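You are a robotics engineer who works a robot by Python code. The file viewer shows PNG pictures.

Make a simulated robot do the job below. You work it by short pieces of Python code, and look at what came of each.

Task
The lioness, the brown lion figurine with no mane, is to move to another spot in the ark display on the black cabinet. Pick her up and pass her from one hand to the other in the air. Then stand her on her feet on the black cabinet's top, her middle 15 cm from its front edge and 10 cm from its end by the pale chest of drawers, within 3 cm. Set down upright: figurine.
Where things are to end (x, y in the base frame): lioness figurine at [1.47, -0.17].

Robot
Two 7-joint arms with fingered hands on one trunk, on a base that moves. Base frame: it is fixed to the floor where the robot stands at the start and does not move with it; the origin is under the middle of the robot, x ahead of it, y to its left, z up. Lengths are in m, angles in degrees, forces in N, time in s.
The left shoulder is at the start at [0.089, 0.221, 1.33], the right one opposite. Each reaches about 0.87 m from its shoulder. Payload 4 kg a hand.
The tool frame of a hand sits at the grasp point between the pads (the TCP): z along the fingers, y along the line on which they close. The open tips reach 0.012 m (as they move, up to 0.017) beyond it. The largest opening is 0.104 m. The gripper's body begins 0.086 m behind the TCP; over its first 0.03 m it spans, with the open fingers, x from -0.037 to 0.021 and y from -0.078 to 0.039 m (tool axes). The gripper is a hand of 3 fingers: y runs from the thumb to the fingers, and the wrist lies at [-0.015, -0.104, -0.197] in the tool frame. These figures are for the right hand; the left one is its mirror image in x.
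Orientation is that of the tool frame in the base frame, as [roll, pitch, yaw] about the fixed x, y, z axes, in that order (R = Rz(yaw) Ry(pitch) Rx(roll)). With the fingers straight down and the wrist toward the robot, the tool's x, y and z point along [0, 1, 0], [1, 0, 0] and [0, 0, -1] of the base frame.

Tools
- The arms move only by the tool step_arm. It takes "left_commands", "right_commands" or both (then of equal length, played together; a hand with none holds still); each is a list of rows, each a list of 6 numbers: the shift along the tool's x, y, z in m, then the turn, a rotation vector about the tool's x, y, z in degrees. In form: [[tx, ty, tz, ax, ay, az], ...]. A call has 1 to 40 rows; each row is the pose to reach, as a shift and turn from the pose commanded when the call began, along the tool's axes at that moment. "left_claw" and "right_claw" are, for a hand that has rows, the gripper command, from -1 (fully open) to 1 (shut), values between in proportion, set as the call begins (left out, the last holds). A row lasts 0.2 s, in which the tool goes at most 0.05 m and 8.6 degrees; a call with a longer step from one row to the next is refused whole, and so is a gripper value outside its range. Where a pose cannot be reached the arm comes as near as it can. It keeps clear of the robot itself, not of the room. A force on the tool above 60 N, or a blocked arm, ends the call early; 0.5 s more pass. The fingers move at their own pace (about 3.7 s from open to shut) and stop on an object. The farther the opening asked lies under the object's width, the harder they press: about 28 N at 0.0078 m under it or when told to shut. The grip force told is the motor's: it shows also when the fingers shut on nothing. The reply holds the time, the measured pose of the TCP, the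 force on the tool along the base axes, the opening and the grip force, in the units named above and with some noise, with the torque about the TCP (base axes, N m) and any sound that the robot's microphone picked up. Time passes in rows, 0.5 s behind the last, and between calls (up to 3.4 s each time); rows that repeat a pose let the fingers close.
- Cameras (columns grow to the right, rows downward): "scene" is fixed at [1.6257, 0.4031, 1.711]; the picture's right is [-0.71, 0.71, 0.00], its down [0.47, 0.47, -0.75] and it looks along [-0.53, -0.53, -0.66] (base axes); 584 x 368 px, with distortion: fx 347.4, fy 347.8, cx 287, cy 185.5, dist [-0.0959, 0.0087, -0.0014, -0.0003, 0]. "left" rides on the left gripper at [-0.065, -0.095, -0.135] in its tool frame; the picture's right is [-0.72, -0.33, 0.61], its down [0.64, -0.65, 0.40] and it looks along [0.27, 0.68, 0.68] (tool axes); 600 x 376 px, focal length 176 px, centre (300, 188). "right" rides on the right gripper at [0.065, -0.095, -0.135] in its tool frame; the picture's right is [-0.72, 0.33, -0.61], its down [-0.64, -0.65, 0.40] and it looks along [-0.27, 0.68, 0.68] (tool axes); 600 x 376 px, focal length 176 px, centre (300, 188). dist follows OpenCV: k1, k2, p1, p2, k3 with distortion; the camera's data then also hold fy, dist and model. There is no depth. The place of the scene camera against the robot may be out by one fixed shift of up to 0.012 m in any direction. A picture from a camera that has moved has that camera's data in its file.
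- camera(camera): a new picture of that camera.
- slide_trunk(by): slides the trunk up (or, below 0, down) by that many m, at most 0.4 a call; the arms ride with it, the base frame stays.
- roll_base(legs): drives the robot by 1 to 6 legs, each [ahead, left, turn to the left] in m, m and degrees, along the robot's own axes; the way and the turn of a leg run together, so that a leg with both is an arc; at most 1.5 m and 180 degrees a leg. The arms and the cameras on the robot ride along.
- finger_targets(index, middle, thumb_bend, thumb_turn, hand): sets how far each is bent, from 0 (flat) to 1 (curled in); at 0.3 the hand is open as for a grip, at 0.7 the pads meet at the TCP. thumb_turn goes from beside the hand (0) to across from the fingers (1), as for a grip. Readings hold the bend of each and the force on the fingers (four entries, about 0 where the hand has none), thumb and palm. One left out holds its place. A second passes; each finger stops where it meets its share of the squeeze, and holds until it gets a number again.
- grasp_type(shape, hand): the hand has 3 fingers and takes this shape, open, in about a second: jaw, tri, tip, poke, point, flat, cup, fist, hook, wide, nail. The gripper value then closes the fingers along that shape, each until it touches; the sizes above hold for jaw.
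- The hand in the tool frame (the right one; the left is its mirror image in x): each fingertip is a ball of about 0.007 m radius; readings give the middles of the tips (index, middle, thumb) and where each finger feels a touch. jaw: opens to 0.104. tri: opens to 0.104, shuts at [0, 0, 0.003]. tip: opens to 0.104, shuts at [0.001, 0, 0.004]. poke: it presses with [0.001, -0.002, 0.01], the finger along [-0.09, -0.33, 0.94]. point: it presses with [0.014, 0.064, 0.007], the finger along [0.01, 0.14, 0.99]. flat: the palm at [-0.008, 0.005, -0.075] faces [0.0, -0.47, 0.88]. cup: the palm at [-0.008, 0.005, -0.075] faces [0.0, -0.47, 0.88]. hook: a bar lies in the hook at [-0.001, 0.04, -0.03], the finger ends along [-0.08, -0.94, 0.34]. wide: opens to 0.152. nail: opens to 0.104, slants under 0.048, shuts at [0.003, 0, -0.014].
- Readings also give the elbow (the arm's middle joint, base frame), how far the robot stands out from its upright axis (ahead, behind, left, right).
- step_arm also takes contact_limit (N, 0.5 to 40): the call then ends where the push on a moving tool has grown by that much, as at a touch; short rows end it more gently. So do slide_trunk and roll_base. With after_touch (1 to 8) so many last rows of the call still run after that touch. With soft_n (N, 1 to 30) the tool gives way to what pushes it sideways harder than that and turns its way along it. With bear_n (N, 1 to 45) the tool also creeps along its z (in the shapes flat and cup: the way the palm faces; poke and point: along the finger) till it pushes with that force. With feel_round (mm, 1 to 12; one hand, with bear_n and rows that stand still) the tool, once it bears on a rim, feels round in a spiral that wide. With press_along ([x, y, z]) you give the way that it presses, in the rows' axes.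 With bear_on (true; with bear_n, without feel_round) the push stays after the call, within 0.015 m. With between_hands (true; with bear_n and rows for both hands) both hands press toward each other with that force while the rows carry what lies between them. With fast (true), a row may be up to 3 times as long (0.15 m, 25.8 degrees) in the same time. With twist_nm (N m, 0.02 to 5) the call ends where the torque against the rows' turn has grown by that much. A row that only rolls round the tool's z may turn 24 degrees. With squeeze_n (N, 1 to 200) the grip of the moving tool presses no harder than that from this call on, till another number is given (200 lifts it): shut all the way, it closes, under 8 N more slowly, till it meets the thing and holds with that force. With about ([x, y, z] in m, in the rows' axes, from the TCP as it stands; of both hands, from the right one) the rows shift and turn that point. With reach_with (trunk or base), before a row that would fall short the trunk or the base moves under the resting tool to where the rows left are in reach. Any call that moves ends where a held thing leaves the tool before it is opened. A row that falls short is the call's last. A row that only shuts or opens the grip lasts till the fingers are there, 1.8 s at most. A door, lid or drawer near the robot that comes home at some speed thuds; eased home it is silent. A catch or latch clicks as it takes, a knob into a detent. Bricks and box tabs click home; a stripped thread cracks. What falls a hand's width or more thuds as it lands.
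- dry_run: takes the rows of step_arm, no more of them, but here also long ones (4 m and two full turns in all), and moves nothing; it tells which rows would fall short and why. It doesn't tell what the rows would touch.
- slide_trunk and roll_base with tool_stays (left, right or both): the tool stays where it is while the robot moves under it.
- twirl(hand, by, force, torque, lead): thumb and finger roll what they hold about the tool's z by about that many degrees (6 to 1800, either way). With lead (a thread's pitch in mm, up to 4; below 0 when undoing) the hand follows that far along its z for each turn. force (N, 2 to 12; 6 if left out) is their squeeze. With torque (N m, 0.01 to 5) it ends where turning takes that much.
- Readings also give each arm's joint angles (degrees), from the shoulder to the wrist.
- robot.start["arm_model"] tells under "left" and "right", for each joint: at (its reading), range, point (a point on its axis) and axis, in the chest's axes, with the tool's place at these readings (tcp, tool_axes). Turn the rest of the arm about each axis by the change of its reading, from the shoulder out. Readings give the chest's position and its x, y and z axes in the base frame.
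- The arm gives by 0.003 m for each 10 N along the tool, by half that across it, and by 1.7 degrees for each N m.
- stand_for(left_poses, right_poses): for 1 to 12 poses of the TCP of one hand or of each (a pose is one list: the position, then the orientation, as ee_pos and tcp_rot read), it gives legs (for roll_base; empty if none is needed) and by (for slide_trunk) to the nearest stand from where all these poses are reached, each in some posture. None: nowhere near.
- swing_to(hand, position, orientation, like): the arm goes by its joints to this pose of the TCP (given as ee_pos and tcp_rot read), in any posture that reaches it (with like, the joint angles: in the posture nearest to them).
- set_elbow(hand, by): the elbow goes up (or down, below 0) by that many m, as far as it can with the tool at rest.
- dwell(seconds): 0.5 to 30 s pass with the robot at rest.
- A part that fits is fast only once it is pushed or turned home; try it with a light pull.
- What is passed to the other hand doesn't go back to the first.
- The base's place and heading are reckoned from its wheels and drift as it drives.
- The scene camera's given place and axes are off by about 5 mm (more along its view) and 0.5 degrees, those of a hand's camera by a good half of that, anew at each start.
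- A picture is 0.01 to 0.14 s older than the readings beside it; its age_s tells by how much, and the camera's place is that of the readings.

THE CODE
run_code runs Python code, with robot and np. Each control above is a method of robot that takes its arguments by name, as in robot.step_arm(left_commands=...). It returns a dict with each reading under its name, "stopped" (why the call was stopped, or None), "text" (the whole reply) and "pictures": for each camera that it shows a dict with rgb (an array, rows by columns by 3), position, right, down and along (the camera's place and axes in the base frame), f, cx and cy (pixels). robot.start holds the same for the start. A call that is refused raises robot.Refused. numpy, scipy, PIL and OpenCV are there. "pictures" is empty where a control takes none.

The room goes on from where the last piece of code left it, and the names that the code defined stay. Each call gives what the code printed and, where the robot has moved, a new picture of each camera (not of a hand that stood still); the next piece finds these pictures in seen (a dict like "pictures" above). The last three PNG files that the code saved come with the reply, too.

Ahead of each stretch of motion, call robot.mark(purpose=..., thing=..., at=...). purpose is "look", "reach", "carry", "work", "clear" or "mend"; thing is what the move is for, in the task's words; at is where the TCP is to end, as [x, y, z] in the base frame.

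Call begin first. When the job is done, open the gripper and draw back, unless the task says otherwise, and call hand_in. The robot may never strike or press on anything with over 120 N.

Request:
begin()

```text
The code runs in /workdir/runs/start0.
time: 0.0
left_ee_pos: [0.5955, 0.0233, 1.2219]
left_tcp_rot: [-179.9, -0.1, 90.0]
left_contact_force: [-1.0, -0.7, 0.1]
left_moment: [0.0, 0.03, 0.04]
left_opening: 0.1038
left_finger_force: 0.1
left_shape: jaw
left_bend: [0.3, 0.3, 0.3, 0.97]
left_finger forces: [0.0, 0.1, 0.0, 0.0, 0.1, 0.1]
left_fingertips: [[-0.0059, 0.0575, 0.0034], [0.0111, 0.0591, 0.0037], [-0.001, -0.0593, 0.0019]]
left_joint angles: [67.9, 29.0, -36.6, 102.4, 40.0, -107.9, 58.5]
left_elbow: [0.3887, 0.2939, 1.2522]
right_ee_pos: [0.3978, -0.4643, 1.1502]
right_tcp_rot: [-180.0, -0.1, 90.1]
right_contact_force: [0.2, -0.7, -0.7]
right_moment: [-0.01, -0.04, 0.02]
right_opening: 0.1035
right_finger_force: 0.1
right_shape: jaw
right_bend: [0.3, 0.3, 0.3, 0.97]
right_finger forces: [0.1, 0.0, 0.0, 0.1, 0.0, 0.0]
right_fingertips: [[0.0054, 0.0576, 0.0028], [-0.0113, 0.0591, 0.0045], [0.0002, -0.0593, 0.0018]]
right_joint angles: [7.6, 146.4, -45.7, 127.7, 3.8, 7.6, 123.7]
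right_elbow: [0.0699, -0.4218, 1.576]
trunk travel left (down, up): [-0.733, 0.207]
robot x, y, heading: [0.0009, -0.0017, -0.1]
stands out: [0.672, 0.305, 0.365, 0.533]
chest position: [0.0021, -0.0015, 1.3162]
chest axes: [[1.0, 0.0, -0.0022], [0.0, 1.0, 0.0014], [0.0022, -0.0014, 1.0]]
at 0 s; pictures: scene, right, left
```

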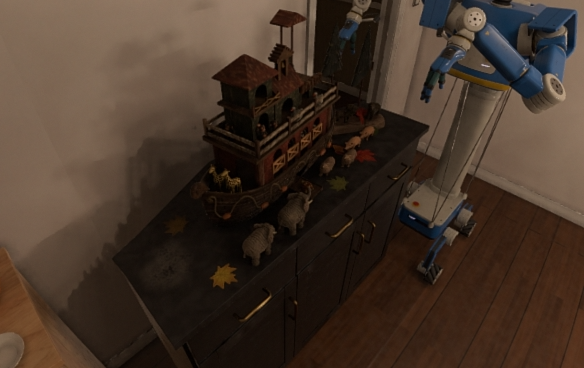

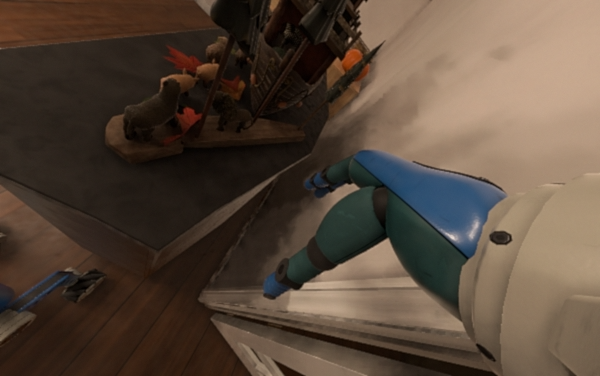

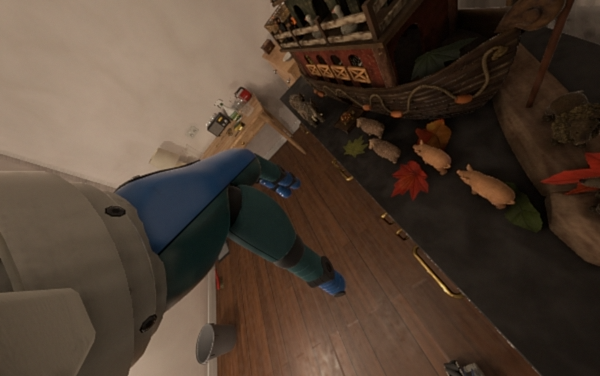

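```python
from PIL import Image
import cv2, json
from scipy.spatial.transform import Rotation as Rot
S=robot.start
print(S.keys())
for k,p in S['pictures'].items():
    print(k,{a:(b if a!='rgb' else b.shape) for a,b in p.items()})
def save(p,name,box=None,s=3,g=0.6):
    im=p['rgb'] if isinstance(p,dict) else p
    im=(255*(im/255.)**g).astype(np.uint8)
    I=Image.fromarray(im)
    if box: I=I.crop(box)
    I=I.resize((int(I.width*s),int(I.height*s)),Image.BICUBIC)
    I.save(name)
save(S['pictures']['scene'],'a.png',s=2.5)
save(S['pictures']['right'],'b.png',s=2.5)
save(S['pictures']['left'],'c.png',s=2.5)
print(S['arm_model'])
```

```text
dict_keys(['stopped', 'text', 'time', 'left_ee_pos', 'left_tcp_rot', 'left_contact_force', 'left_moment', 'left_opening', 'left_finger_force', 'left_shape', 'left_bend', 'left_finger forces', 'left_fingertips', 'left_joint angles', 'left_elbow', 'right_ee_pos', 'right_tcp_rot', 'right_contact_force', 'right_moment', 'right_opening', 'right_finger_force', 'right_shape', 'right_bend', 'right_finger forces', 'right_fingertips', 'right_joint angles', 'right_elbow', 'trunk travel left (down, up)', 'robot x, y, heading', 'stands out', 'chest position', 'chest axes', 'pictures', 'arm_model'])
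scene {'position': array([1.6257, 0.4031, 1.711 ]), 'right': array([-0.7063,  0.708 ,  0.    ]), 'down': array([ 0.4698,  0.4686, -0.7481]), 'along': array([-0.5297, -0.5284, -0.6635]), 'f': 347.4, 'cx': 287.0, 'cy': 185.5, 'fy': 347.8, 'dist': array([-0.0959,  0.0087, -0.0014, -0.0003,  0.    ]), 'model': 'radial', 'age_s': 0.085, 'rgb': (368, 584, 3)}
right {'position': array([ 0.3041, -0.3998,  1.2855]), 'right': array([ 0.3264, -0.7195,  0.6129]), 'down': array([-0.6529, -0.6405, -0.4043]), 'along': array([ 0.6835, -0.2682, -0.6788]), 'f': 176.3, 'cx': 300.0, 'cy': 188.0, 'age_s': 0.084, 'rgb': (376, 600, 3)}
left {'position': array([ 0.501 , -0.0422,  1.3557]), 'right': array([-0.3264, -0.7189, -0.6137]), 'down': array([-0.6539,  0.6406, -0.4027]), 'along': array([ 0.6826,  0.2699, -0.6791]), 'f': 176.3, 'cx': 300.0, 'cy': 188.0, 'age_s': 0.113, 'rgb': (376, 600, 3)}
{'left': {'at': [67.92, 29.05, -36.55, 102.35, 39.97, -107.94, 58.47], 'range': [[-66.0, 170.0], [-23.0, 147.0], [-147.0, 147.0], [2.0, 144.0], [-164.0, 164.0], [-115.0, 115.0], [-172.0, 172.0]], 'point': [[0.0671, 0.1568, 0.0008], [0.0863, 0.223, 0.0131], [0.1734, 0.2523, -0.0147], [0.3891, 0.2976, -0.0646], [0.4399, 0.2187, -0.0138], [0.4857, 0.0424, 0.1053], [0.519, 0.0424, 0.0614]], 'axis': [[0.0006, -0.9557, -0.2942], [0.374, -0.2726, 0.8865], [-0.9075, -0.3046, 0.2892], [-0.0692, -0.5707, -0.8182], [-0.2105, 0.8101, -0.5472], [-0.6794, -0.5238, -0.5139], [-0.6039, 0.0013, 0.7971]], 'slides': [False, False, False, False, False, False, False], 'tcp': [0.5907, 0.027, -0.0917], 'tool_axes': [[0.0, 1.0, -0.0015], [1.0, 0.0, 0.0026], [0.0026, -0.0015, -1.0]]}, 'right': {'at': [7.56, 146.42, -45.75, 127.67, 3.79, 7.64, 123.67], 'range': [[-66.0, 170.0], [-23.0, 147.0], [-147.0, 147.0], [2.0, 144.0], [-164.0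, 164.0], [-115.0, 115.0], [-172.0, 172.0]], 'point': [[0.0671, -0.1532, 0.0012], [0.0699, -0.2231, 0.0015], [0.0617, -0.2763, 0.081], [0.0656, -0.4174, 0.2575], [0.145, -0.4524, 0.1954], [0.2881, -0.4767, 0.0334], [0.3214, -0.4768, -0.0105]], 'axis': [[-0.0006, -0.9549, 0.2968], [-0.991, -0.0391, -0.1278], [-0.085, -0.5536, 0.8284], [0.6379, 0.6084, 0.4721], [0.6579, -0.1118, -0.7448], [0.6629, 0.5552, 0.5022], [0.6045, -0.0012, -0.7966]], 'slides': [False, False, False, False, False, False, False], 'tcp': [0.3932, -0.4619, -0.1636], 'tool_axes': [[-0.0001, 1.0, -0.0016], [1.0, 0.0001, 0.0034], [0.0034, -0.0016, -1.0]]}}
at 0 s; pictures: a.png, b.png, c.png
```

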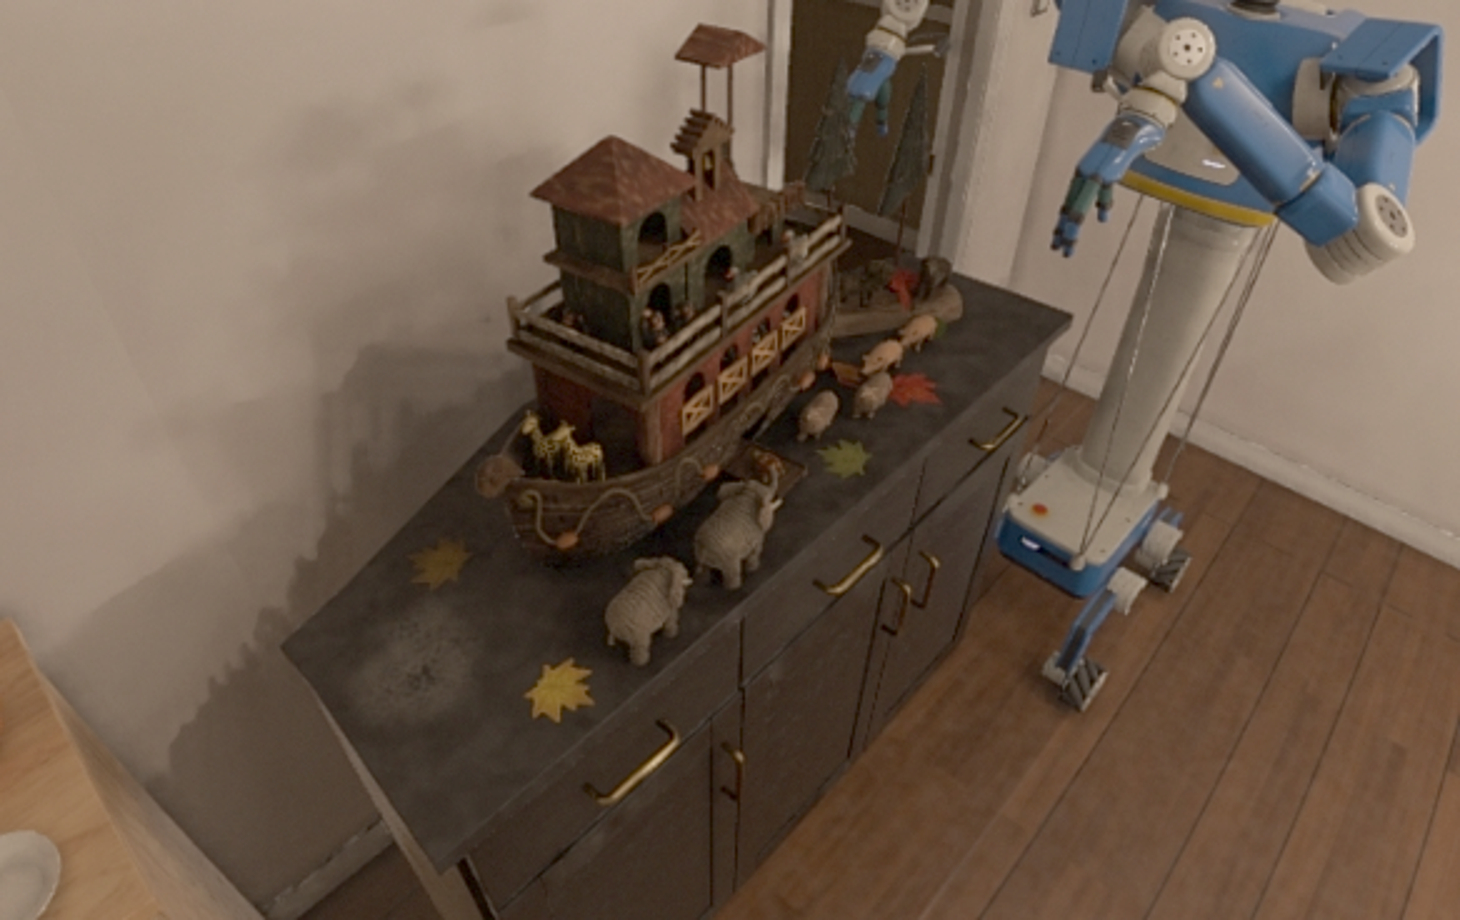

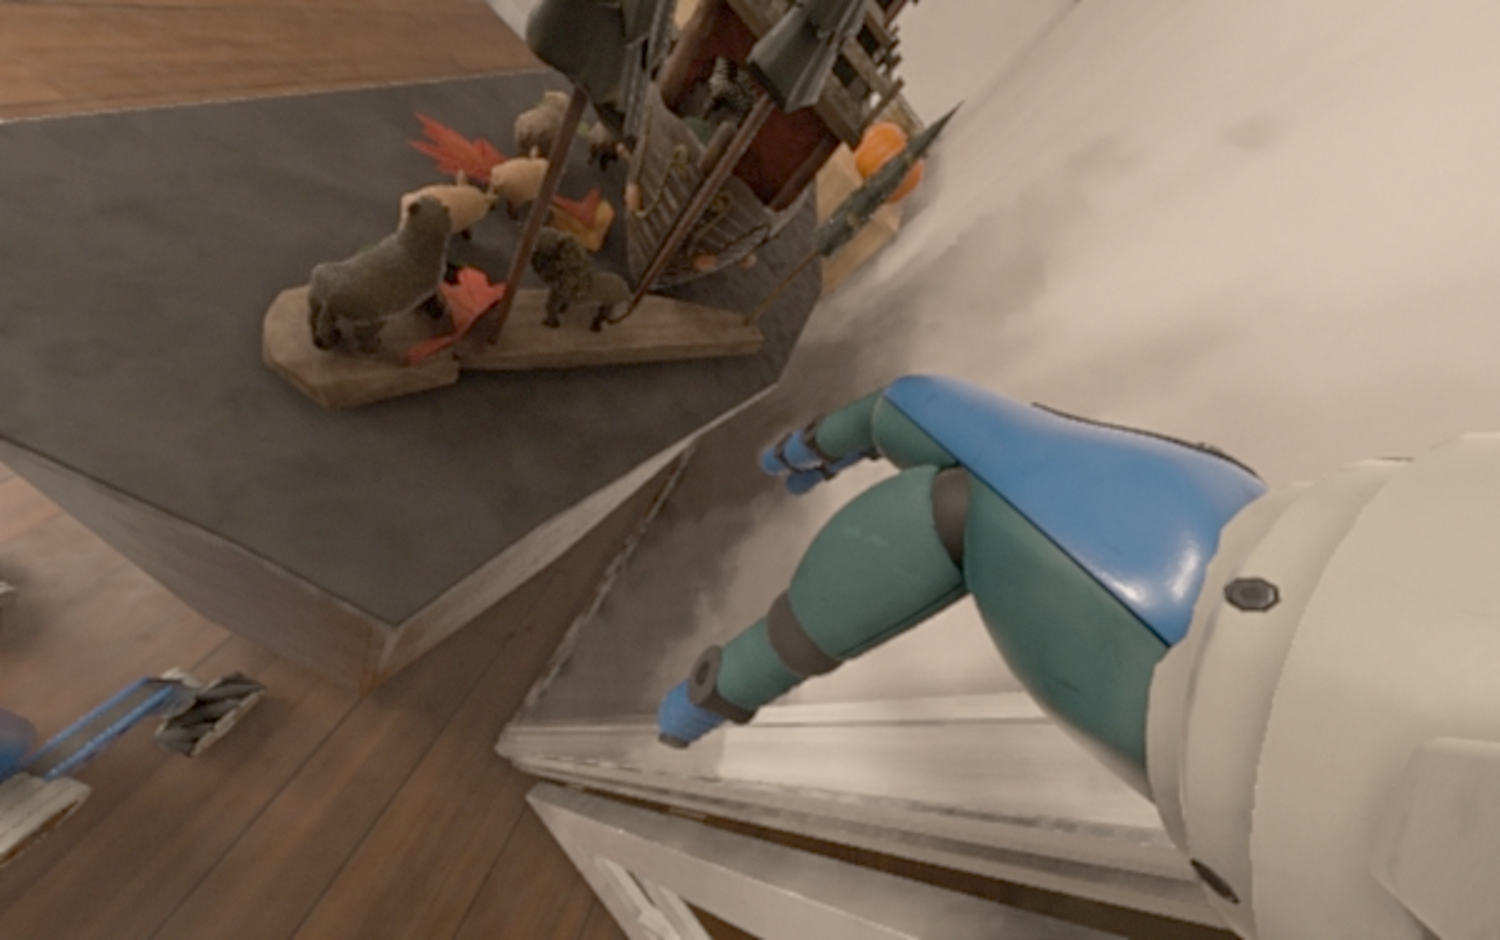

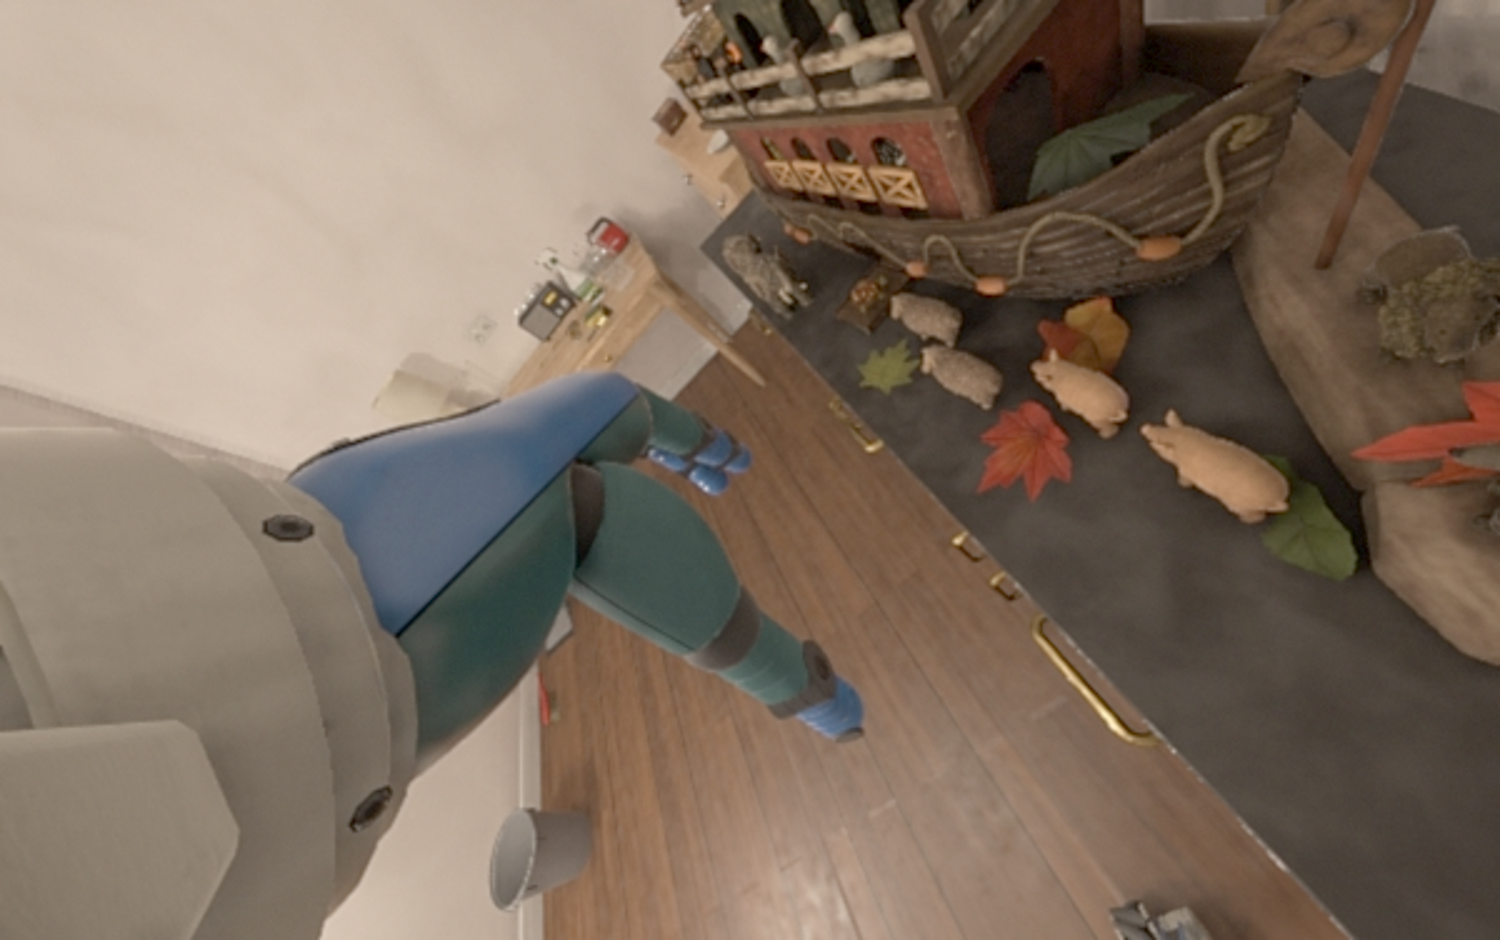

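```python
def ray(p,u,v):
    f=p['f']; fy=p.get('fy',f)
    if 'dist' in p and p['dist'] is not None:
        K=np.array([[f,0,p['cx']],[0,fy,p['cy']],[0,0,1]])
        x,y=cv2.undistortPoints(np.array([[[u,v]]],float),K,np.array(p['dist'],float))[0,0]
    else: x,y=(u-p['cx'])/f,(v-p['cy'])/fy
    d=np.array(p['right'])*x+np.array(p['down'])*y+np.array(p['along'])
    return np.array(p['position']),d/np.linalg.norm(d)
def proj(p,X):
    X=np.atleast_2d(X)-p['position']
    c=np.stack([X@p['right'],X@p['down'],X@p['along']],1)
    f=p['f']; fy=p.get('fy',f)
    K=np.array([[f,0,p['cx']],[0,fy,p['cy']],[0,0,1]])
    d=np.array(p.get('dist',np.zeros(5)),float)
    return cv2.projectPoints(c,np.zeros(3),np.zeros(3),K,d)[0][:,0]
def onz(p,u,v,z):
    o,d=ray(p,u,v); return o+d*(z-o[2])/d[2]
def tri(*obs):
    A=np.zeros((3,3));b=np.zeros(3);rs=[]
    for p,u,v in obs:
        o,d=ray(p,u,v);M=np.eye(3)-np.outer(d,d);A+=M;b+=M@o;rs.append((o,M))
    X=np.linalg.solve(A,b)
    return X.round(4),[round(float(np.linalg.norm(M@(X-o))),4) for o,M in rs]
def avg(cam,n=6):
    ps=[robot.camera(camera=cam)['pictures'][cam] for i in range(n)]
    p=dict(ps[-1]); p['rgb']=np.mean([q['rgb'].astype(float) for q in ps],0)
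    for k in ['position','right','down','along']: p[k]=np.mean([q[k] for q in ps],0)
    return p
from PIL import ImageDraw
def zoom(p,name,box,s=8,g=0.55,grid=10,pts=None):
    im=(255*(np.clip(p['rgb']/255.,0,1))**g).astype(np.uint8)
    I=Image.fromarray(im).crop(box); I=I.resize((int(I.width*s),int(I.height*s)),Image.BICUBIC)
    D=ImageDraw.Draw(I)
    for u in range((box[0]//grid+1)*grid,box[2],grid):
        x=(u-box[0]+.5)*s; D.line([(x,0),(x,8)],fill='cyan'); D.text((x+2,8),str(u),fill='cyan')
        for v in range((box[1]//grid+1)*grid,box[3],grid):
            y=(v-box[1]+.5)*s; D.ellipse([x-1,y-1,x+1,y+1],fill='cyan')
    for v in range((box[1]//grid+1)*grid,box[3],grid):
        y=(v-box[1]+.5)*s; D.line([(0,y),(8,y)],fill='cyan'); D.text((10,y-5),str(v),fill='cyan')
    if pts is not None:
        for u,v in proj(p,np.array(pts,float)):
            x=(u-box[0]+.5)*s;y=(v-box[1]+.5)*s; D.ellipse([x-3,y-3,x+3,y+3],outline='magenta')
    I.save(name)
S0=avg('scene');R0=avg('right');L0=avg('left')
zoom(S0,'a.png',(310,60,440,170),s=9)
zoom(R0,'b.png',(95,20,265,175),s=7)
zoom(L0,'c.png',(440,0,600,280),s=4,grid=20)
```

```text
at 0 s; pictures: a.png, b.png, c.png
```

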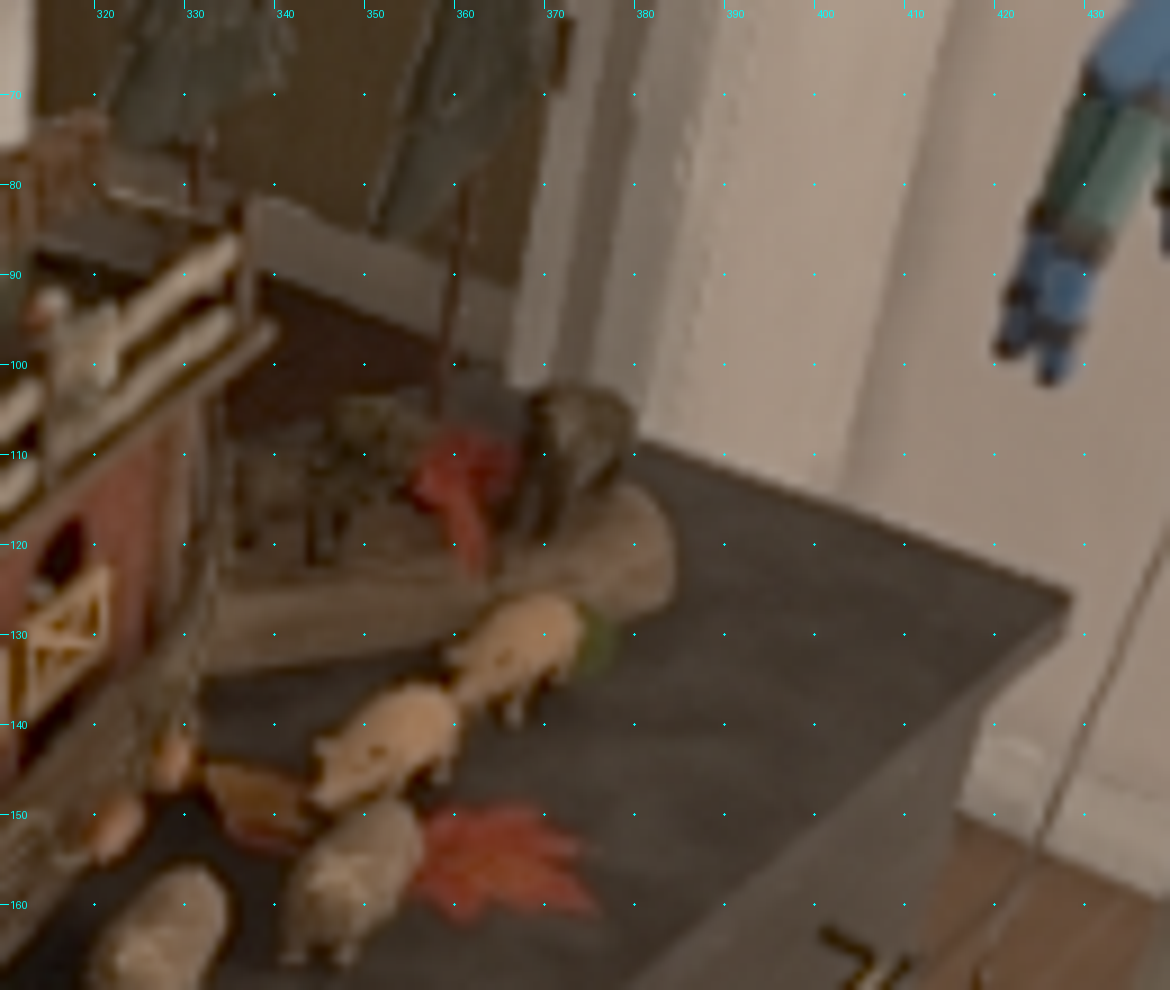

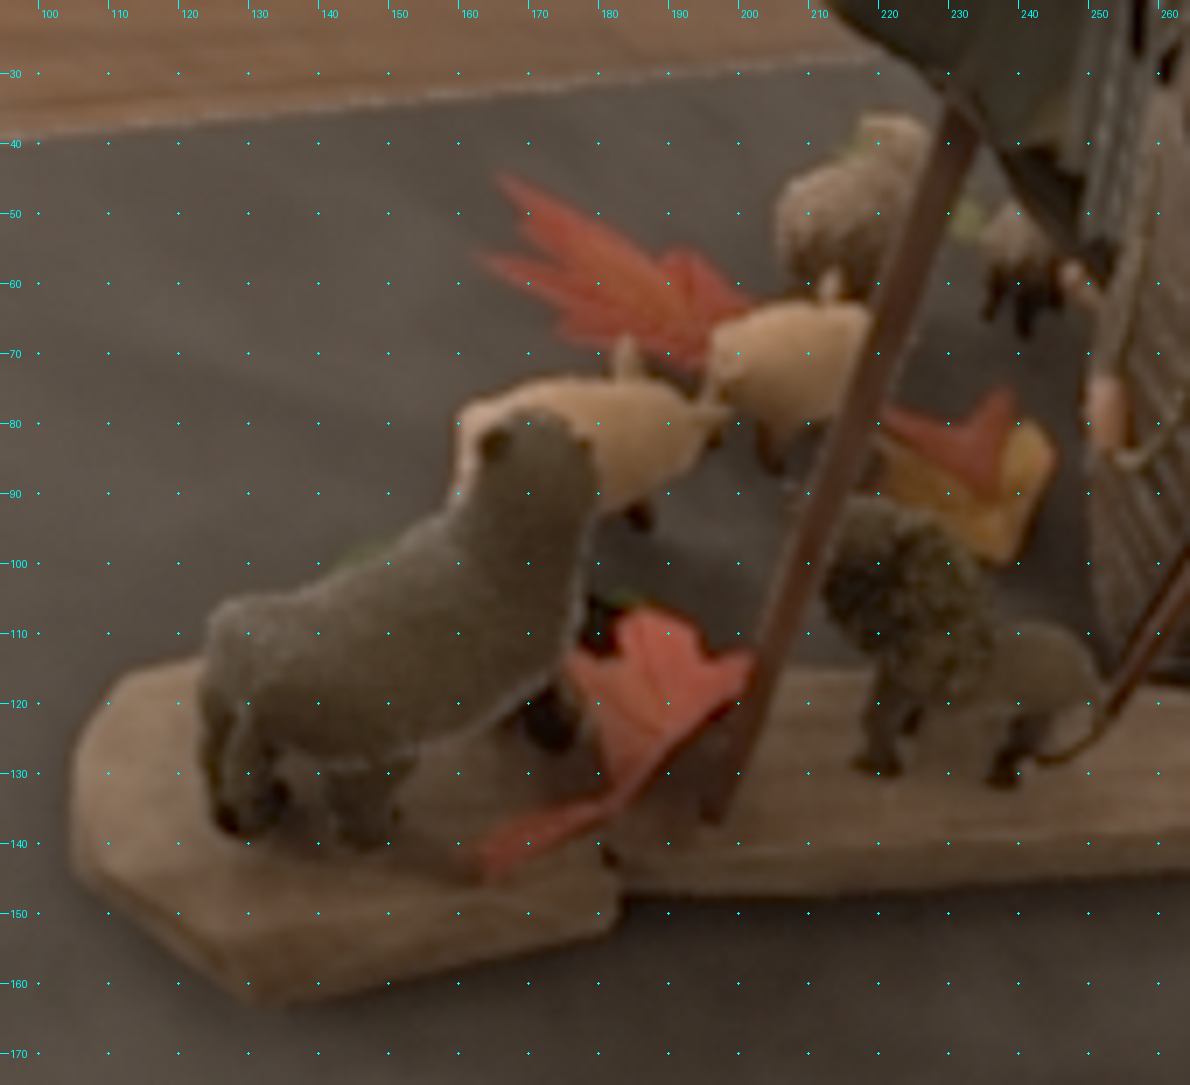

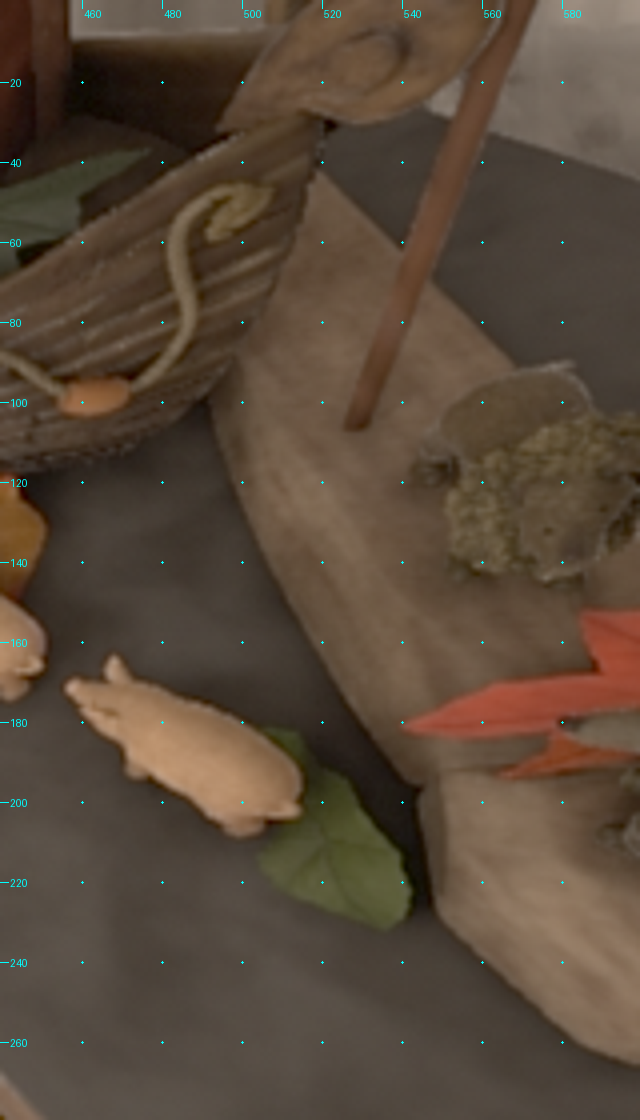

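```python
print('pig1 nose', tri((S0,360.5,137),(L0,456.5,171.5),(R0,198,78.5)))
print('pig1 nose SL', tri((S0,360.5,137),(L0,456.5,171.5)))
print('red leaf ctr', tri((S0,364,155),(L0,411,179),(R0,186,62)))
print('green leaf', tri((S0,338,183),(L0,355,147)))
print('lion head', tri((S0,353,105),(L0,580,130),(R0,218,94)))
print('lioness head', tri((S0,371,104),(R0,171,81)))
print('lioness rump', tri((S0,376,103),(R0,130,107)))
print('tree1 foot', tri((S0,357.5,115),(R0,196,136)))
print('tree1 crown bottom', tri((S0,361.5,80),(R0,232,35)))
for z in [0.94,0.96,0.98,1.0]:
    print(z,'corner S',onz(S0,428.5,126,z).round(3),onz(S0,112.5,259.5,z).round(3),onz(S0,176,348,z).round(3),'R corner',onz(R0,157,250,z).round(3), 'R edge',onz(R0,0,174,z).round(3),onz(R0,0,49,z).round(3),onz(R0,220,28,z).round(3),'L edge',onz(L0,538,376,z).round(3),onz(L0,281,99,z).round(3))
```

```text
pig1 nose (array([ 0.6496, -0.1815,  0.9785]), [0.0037, 0.0046, 0.008])
pig1 nose SL (array([ 0.646 , -0.1791,  0.9772]), [0.0002, 0.0002])
red leaf ctr (array([ 0.6992, -0.1232,  0.9522]), [0.0027, 0.0025, 0.0019])
green leaf (array([ 0.8859, -0.0952,  0.9468]), [0.0015, 0.0015])
lion head (array([ 0.5807, -0.2697,  1.0481]), [0.0055, 0.0073, 0.0021])
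lioness head (array([ 0.5256, -0.2284,  1.0528]), [0.0008, 0.0008])
lioness rump (array([ 0.463 , -0.2356,  1.0315]), [0.0049, 0.0049])
tree1 foot (array([ 0.5278, -0.2836,  0.9819]), [0.0029, 0.0029])
tree1 crown bottom (array([ 0.5641, -0.2657,  1.1539]), [0.003, 0.003])
0.94 corner S [ 0.318 -0.054  0.94 ] [ 1.569 -0.334  0.94 ] [1.574 0.    0.94 ] R corner [ 0.354 -0.376  0.94 ] R edge [ 0.341 -0.194  0.94 ] [ 0.462 -0.04   0.94 ] [ 0.965 -0.025  0.94 ] L edge [ 0.403 -0.046  0.94 ] [ 1.564 -0.018  0.94 ]
0.96 corner S [ 0.352 -0.042  0.96 ] [ 1.57  -0.315  0.96 ] [1.575 0.011 0.96 ] R corner [ 0.351 -0.378  0.96 ] R edge [ 0.339 -0.206  0.96 ] [ 0.453 -0.061  0.96 ] [ 0.926 -0.047  0.96 ] L edge [ 0.408 -0.046  0.96 ] [ 1.513 -0.019  0.96 ]
0.98 corner S [ 0.386 -0.03   0.98 ] [ 1.572 -0.296  0.98 ] [1.576 0.021 0.98 ] R corner [ 0.348 -0.379  0.98 ] R edge [ 0.337 -0.218  0.98 ] [ 0.444 -0.082  0.98 ] [ 0.888 -0.069  0.98 ] L edge [ 0.413 -0.046  0.98 ] [ 1.462 -0.02   0.98 ]
1.0 corner S [ 0.419 -0.018  1.   ] [ 1.573 -0.277  1.   ] [1.578 0.032 1.   ] R corner [ 0.345 -0.38   1.   ] R edge [ 0.335 -0.23   1.   ] [ 0.435 -0.102  1.   ] [ 0.85 -0.09  1.  ] L edge [ 0.417 -0.045  1.   ] [ 1.411 -0.021  1.   ]
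at 0 s; pictures: none, as the robot has not moved
```

```python
np.set_printoptions(precision=4,suppress=True)
print('door frame foot R',onz(R0,200,298,0),onz(R0,212,318,0),'skirting',onz(R0,240,240,0),onz(R0,275,182,0),'door bottom',onz(R0,235,376,0))
print('skirting S',onz(S0,152,345,0),onz(S0,125,367,0))
print('rear wall S',onz(S0,470,176,0),onz(S0,583,228,0),onz(S0,417,151,0))
print('wheels S',onz(S0,432,282,0),onz(S0,468,236,0),'R',onz(R0,85,290,0.04),onz(R0,105,276,0.04))
print('L far wall',onz(L0,216,300,0),onz(L0,216,370,0),'bin',onz(L0,232,340,0),'table leg',onz(L0,305,154,0),onz(L0,285,143,0),onz(L0,270,160,0))
zoom(S0,'a.png',(290,0,420,130),s=8)
zoom(R0,'b.png',(180,0,400,160),s=6)
zoom(L0,'c.png',(140,0,340,200),s=6)
```

```text
door frame foot R [ 0.3956 -0.6609  0.    ] [ 0.3433 -0.7819  0.    ] skirting [ 0.7892 -0.6708 -0.    ] [ 1.4314 -0.6466  0.    ] door bottom [ 0.1761 -1.0599  0.    ]
skirting S [ 1.591  -0.5874  0.    ] [ 1.7464 -0.5803  0.    ]
rear wall S [-0.8376 -0.0167  0.    ] [-0.8831  0.8261  0.    ] [-0.832  -0.4885  0.    ]
wheels S [0.2629 0.2249 0.    ] [-0.2237  0.2315  0.    ] R [ 0.2349 -0.2207  0.04  ] [ 0.3014 -0.2336  0.04  ]
L far wall [1.3929 2.1087 0.    ] [0.7765 2.1098 0.    ] bin [0.9212 1.8456 0.    ] table leg [2.2524 0.2338 0.    ] [2.7703 0.3912 0.    ] [2.7361 0.7289 0.    ]
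at 0 s; pictures: a.png, b.png, c.png
```

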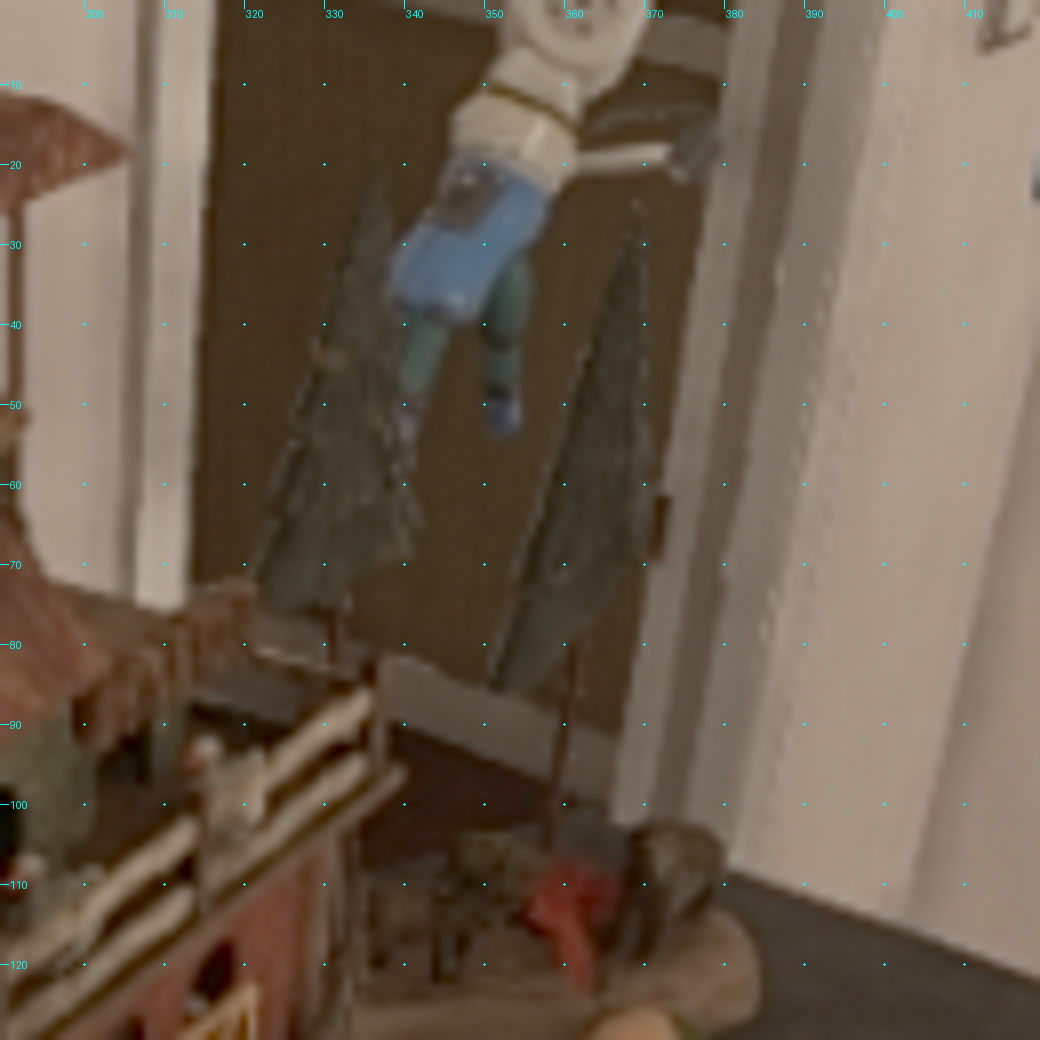

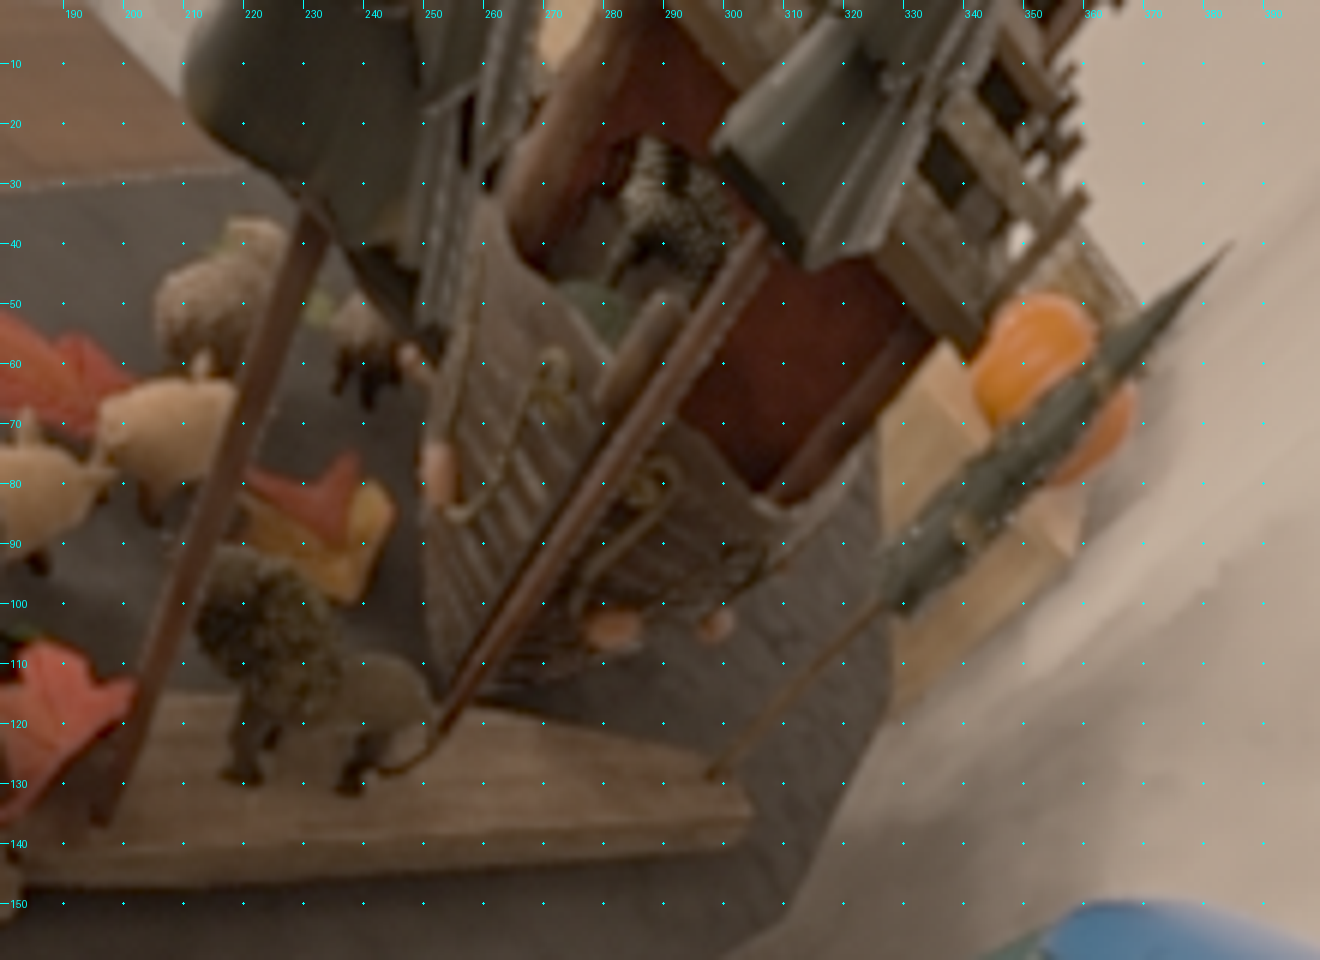

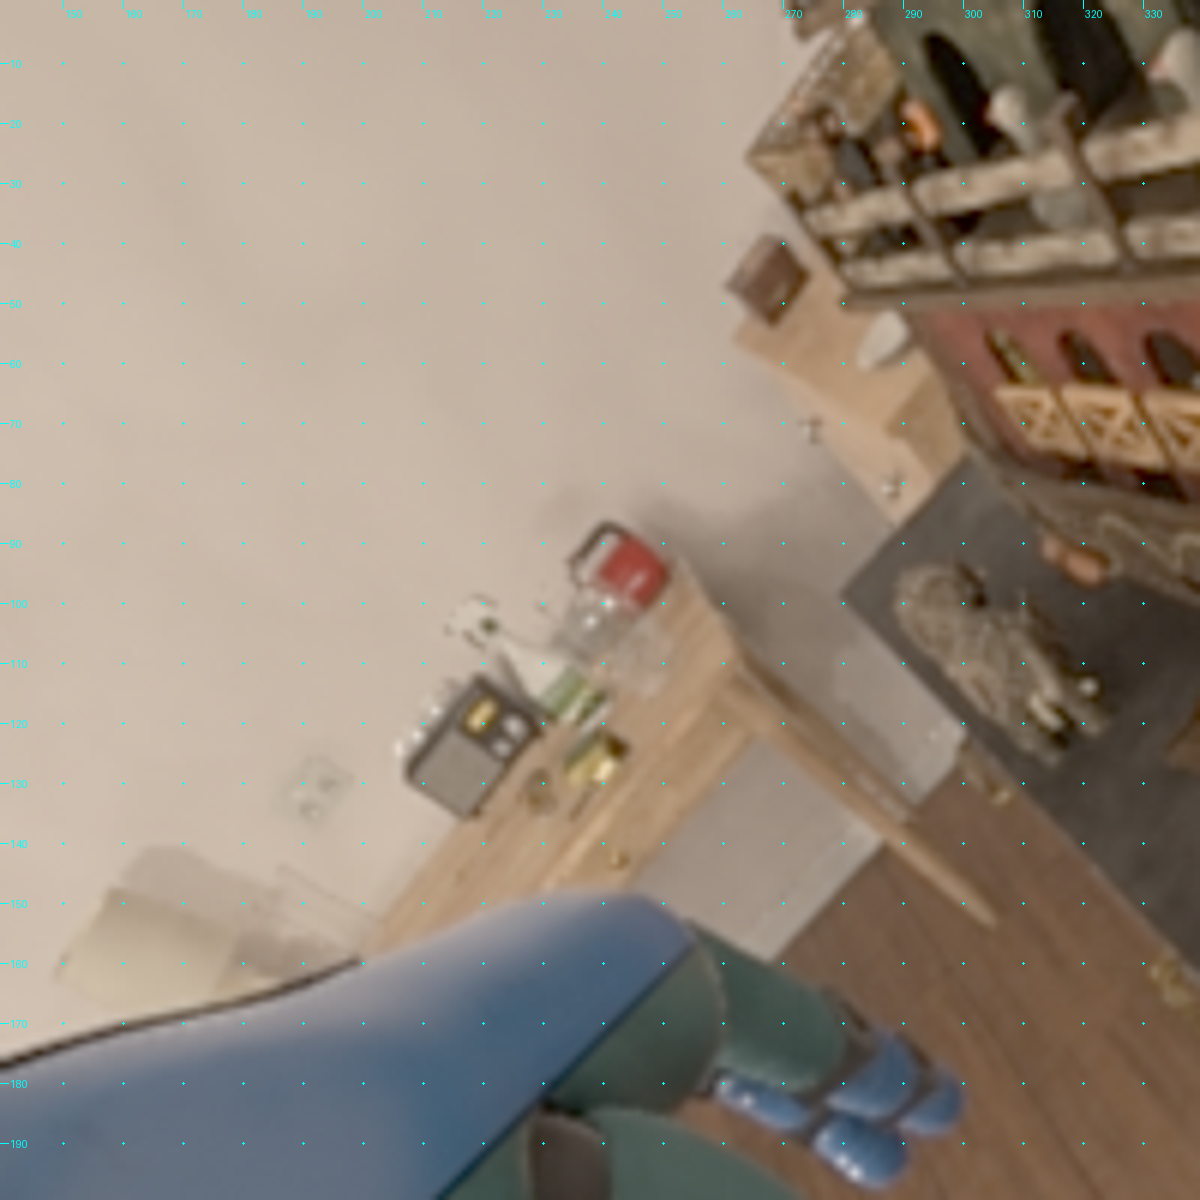

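```python
print('slab notch',tri((L0,545,195),(S0,365,128)), 'tree2 foot',tri((L0,528.5,106),(R0,252,122)))
for z in [0.965,0.975]:
    print(z,[onz(R0,u,v,z) for u,v in [(128,138),(133,134),(146,139),(173,125),(196,136)]],'S',[onz(S0,u,v,z) for u,v in [(370,120),(366,119),(376,114)]],'L',onz(L0,594,209,z))
AM=S['arm_model']
def fk(h,q,chest=None):
    m=AM[h]; Rr=np.eye(3); t=np.zeros(3); pts=[]
    for i in range(7):
        p=np.array(m['point'][i]); a=np.array(m['axis'][i]); a=a/np.linalg.norm(a)
        pts.append(Rr@p+t)
        Ri=Rot.from_rotvec(a*np.radians(q[i]-m['at'][i])).as_matrix()
        t=t+Rr@(p-Ri@p); Rr=Rr@Ri
    P=Rr@np.array(m['tcp'])+t; A=Rr@np.array(m['tool_axes']).T
    c=np.array(S['chest position']) if chest is None else chest
    return P+c,A,np.array(pts)+c
for h in ['left','right']:
    P,A,pts=fk(h,S[h+'_joint angles']); print(h,P,A,pts,sep='\n')
from scipy.optimize import least_squares
def ik(h,P,A,q0,chest=None,w=2e-4):
    rg=np.array(AM[h]['range']); q0=np.clip(q0,rg[:,0]+1.1,rg[:,1]-1.1)
    def f(q):
        p,a,_=fk(h,q,chest); return np.r_[(p-P)*10,Rot.from_matrix(a@A.T).as_rotvec()*2,(q-q0)*w]
    r=least_squares(f,q0,bounds=(rg[:,0]+1,rg[:,1]-1)); return r.x,np.linalg.norm(r.fun[:6])
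```

```text
slab notch (array([ 0.5529, -0.2218,  0.958 ]), [0.0012, 0.0012]) tree2 foot (array([ 0.6683, -0.3251,  0.9804]), [0.0033, 0.0033])
0.965 [array([ 0.4559, -0.2301,  0.965 ]), array([ 0.4662, -0.2278,  0.965 ]), array([ 0.4728, -0.2432,  0.965 ]), array([ 0.528 , -0.2425,  0.965 ]), array([ 0.5419, -0.2797,  0.965 ])] S [array([ 0.4969, -0.2359,  0.965 ]), array([ 0.5023, -0.2523,  0.965 ]), array([ 0.4369, -0.2462,  0.965 ])] L [ 0.5145 -0.2325  0.965 ]
0.975 [array([ 0.4511, -0.2354,  0.975 ]), array([ 0.4611, -0.2331,  0.975 ]), array([ 0.4675, -0.2481,  0.975 ]), array([ 0.521 , -0.2474,  0.975 ]), array([ 0.5345, -0.2835,  0.975 ])] S [array([ 0.512 , -0.2274,  0.975 ]), array([ 0.5173, -0.2436,  0.975 ]), array([ 0.4528, -0.2375,  0.975 ])] L [ 0.5141 -0.2276  0.975 ]
left
[0.5923 0.0247 1.2241]
[[ 0.0019  1.      0.0022]
 [ 1.     -0.0019 -0.002 ]
 [-0.002   0.0022 -1.    ]]
[[0.0692 0.1553 1.317 ]
 [0.0884 0.2215 1.3293]
 [0.1755 0.2507 1.3014]
 [0.3912 0.2959 1.2514]
 [0.4419 0.2169 1.3021]
 [0.4874 0.0404 1.4211]
 [0.5207 0.0403 1.3772]]
right
[ 0.3957 -0.4629  1.1528]
[[-0.0004  1.      0.0046]
 [ 1.      0.0004 -0.001 ]
 [-0.001   0.0046 -1.    ]]
[[ 0.0692 -0.1547  1.3174]
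 [ 0.072  -0.2246  1.3177]
 [ 0.0638 -0.2778  1.3972]
 [ 0.0676 -0.419   1.5736]
 [ 0.1471 -0.4538  1.5116]
 [ 0.2904 -0.4779  1.3497]
 [ 0.3237 -0.4779  1.3058]]
at 0 s; pictures: none, as the robot has not moved
```

```python
from scipy.spatial.transform import Slerp
def Rz(a): return Rot.from_euler('z',a,degrees=True).as_matrix()
def AR(psi,l):
    l=np.radians(l);c,s=np.cos(l),np.sin(l); return Rz(psi)@np.array([[-c,0,-s],[0,1,0],[s,0,-c]]).T
def AL(psi,l):
    l=np.radians(l);c,s=np.cos(l),np.sin(l); return Rz(psi)@np.array([[c,0,-s],[0,-1,0],[-s,0,-c]]).T
last=S
def pose(h,r=None):
    r=r or last
    return np.array(r[h+'_ee_pos'],float),Rot.from_euler('xyz',r[h+'_tcp_rot'],degrees=True).as_matrix()
def path(p0,wps,n,ease=True):
    ps=[p0]+list(wps)
    d=[max(np.linalg.norm(b[0]-a[0])/0.05,np.degrees(Rot.from_matrix(a[1].T@b[1]).magnitude())/8.6,1e-4) for a,b in zip(ps,ps[1:])]
    s=np.r_[0,np.cumsum(d)]/sum(d); s[-1]=1
    t=np.arange(1,n+1)/n
    if ease: t=0.5*t+0.5*(3*t**2-2*t**3)
    t=np.clip(t,0,1)
    from scipy.interpolate import PchipInterpolator
    P=PchipInterpolator(s,np.array([p[0] for p in ps]))(t)
    A=Slerp(s,Rot.from_matrix([p[1] for p in ps]))(t).as_matrix()
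    return list(zip(P,A))
def rows(h,wps,n,ease=True):
    P0,A0=pose(h)
    return [list(map(float,np.r_[A0.T@(P-P0),np.degrees(Rot.from_matrix(A0.T@A).as_rotvec())])) for P,A in path((P0,A0),wps,n,ease)]
def camat(h,P,A):
    m=1 if h=='right' else -1
    p=S['pictures'][h]; P0,A0=pose(h,S)
    return dict(position=P+A@A0.T@(p['position']-P0),right=A@A0.T@p['right'],down=A@A0.T@p['down'],along=A@A0.T@p['along'],f=176.3,cx=300,cy=188)
def sim(h,wps,n=20,q=None,p0=None,chest=None,show=4):
    q=np.array(last[h+'_joint angles']) if q is None else q
    for i,(P,A) in enumerate(path(p0 or pose(h),wps,n)):
        q,e=ik(h,P,A,q,chest); pts=fk(h,q,chest)[2]
        if i%show==show-1: print(i,q.round(0),round(e,3),'elbow',pts[3].round(2),'wrist',pts[5].round(2))
    return q
G=np.array([0.468,-0.239,1.008]); A_g=AR(2,48)
pre=(G-0.085*A_g[:,2],A_g)
q=sim('right',[pre]); q=sim('right',[(G,A_g)],4,q,pre)
H=np.array([0.42,-0.10,1.10]); psi=22
q=sim('right',[(G+[0,0,.05],A_g),(H,AR(psi,48))],12,q,(G,A_g))
HL=H+Rz(psi)@[0.038,0,0]; A_l=AL(psi,20)
wait=(HL-0.10*A_l[:,2]+[0.02,0.04,0],A_l)
print(wait[0])
q=sim('left',[wait]); q=sim('left',[(HL,A_l)],4,q,wait)
lp=[[0.45,-0.238,1.02],[0.53,-0.23,1.05],[0.49,-0.238,0.975]]
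print(proj(camat('left',*wait),lp),proj(camat('right',*pre),lp))
print(robot.dry_run(right_commands=rows('right',[pre],16),left_commands=rows('left',[wait],16))['text'])
print(robot.dry_run(right_commands=rows('right',[pre,(G,A_g),(G+[0,0,.05],A_g),(H,AR(psi,48))],30)+rows('right',[(H,AR(psi,48))],1)*6,left_commands=rows('left',[wait],30)+[rows('left',[(HL-k*A_l[:,2],A_l)],1)[0] for k in [.08,.06,.04,.02,.01,0]])['text'])
```

```text
3 [ 17. 140. -51. 134.  -5.   1. 114.] 0.0 elbow [ 0.05 -0.45  1.55] wrist [ 0.28 -0.45  1.32]
7 [ 31. 132. -63. 141. -20.  -5. 102.] 0.0 elbow [ 0.03 -0.48  1.51] wrist [ 0.26 -0.42  1.29]
11 [ -4. 133. -37. 143. -70. -23. 130.] 0.0 elbow [ 0.1  -0.47  1.52] wrist [ 0.26 -0.39  1.25]
15 [-18. 125. -22. 142. -74. -20. 109.] 0.0 elbow [ 0.12 -0.5   1.48] wrist [ 0.26 -0.37  1.23]
19 [-11. 108. -24. 142. -52.  -4.  66.] 0.001 elbow [ 0.09 -0.53  1.4 ] wrist [ 0.27 -0.35  1.21]
3 [ 36.  93. -72. 129. -28.  -4.  37.] 0.0 elbow [ 0.15 -0.54  1.33] wrist [ 0.34 -0.35  1.15]
3 [ 54. 100. -85. 134. -22.  -0.  37.] 0.0 elbow [ 0.14 -0.53  1.38] wrist [ 0.34 -0.35  1.21]
7 [  80.   98. -107.  138.  -33.    4.   48.] 0.0 elbow [ 0.16 -0.52  1.41] wrist [ 0.34 -0.32  1.24]
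11 [  98.   85. -123.  142.  -30.   -6.   49.] 0.0 elbow [ 0.23 -0.49  1.43] wrist [ 0.33 -0.25  1.24]
[ 0.5069 -0.033   1.194 ]
3 [  65.   30.  -34.  104.   45. -103.   51.] 0.0 elbow [0.39 0.3  1.24] wrist [0.49 0.06 1.42]
7 [ 62.  30. -30. 104.  54. -97.  39.] 0.0 elbow [0.38 0.31 1.22] wrist [0.49 0.08 1.41]
11 [ 59.  29. -27. 103.  65. -93.  25.] 0.0 elbow [0.37 0.31 1.21] wrist [0.51 0.09 1.4 ]
15 [ 57.  26. -26.  99.  75. -92.  11.] 0.0 elbow [0.37 0.3  1.2 ] wrist [0.53 0.1  1.39]
19 [ 57.  24. -25.  95.  81. -93.   2.] 0.0 elbow [0.37 0.29 1.19] wrist [0.54 0.09 1.37]
3 [ 47.  19. -35. 102.  71. -85.   5.] 0.0 elbow [0.34 0.28 1.13] wrist [0.49 0.04 1.28]
[[351.907  174.3682]
 [315.5136 175.5034]
 [338.0797 188.942 ]] [[261.9856 234.7528]
 [290.3291 266.1606]
 [238.5299 242.1807]]
every row is in reach
left fingertips at the last pose, as now bent (base frame): [[0.522, -0.088, 1.195], [0.537, -0.083, 1.188], [0.483, 0.023, 1.194]]
right fingertips at the last pose, as now bent (base frame): [[0.401, -0.183, 1.059], [0.413, -0.182, 1.071], [0.408, -0.3, 1.065]]
right hand would fall short: row 8, 9, 10, 11, 12, 13, 14, 15, 16, 17, 18 (row 8: joint 4 at its end (1 is at the shoulder); short by 0.014 m and 5.0 degrees; another posture of the arm reaches the last pose; with reach_with the robot looks for a place from which the rows are in reach)
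left fingertips at the last pose, as now bent (base frame): [[0.47, -0.141, 1.101], [0.485, -0.136, 1.094], [0.432, -0.03, 1.1]]
right fingertips at the last pose, as now bent (base frame): [[0.396, -0.047, 1.094], [0.407, -0.041, 1.106], [0.443, -0.154, 1.1]]
at 0 s; pictures: scene
```

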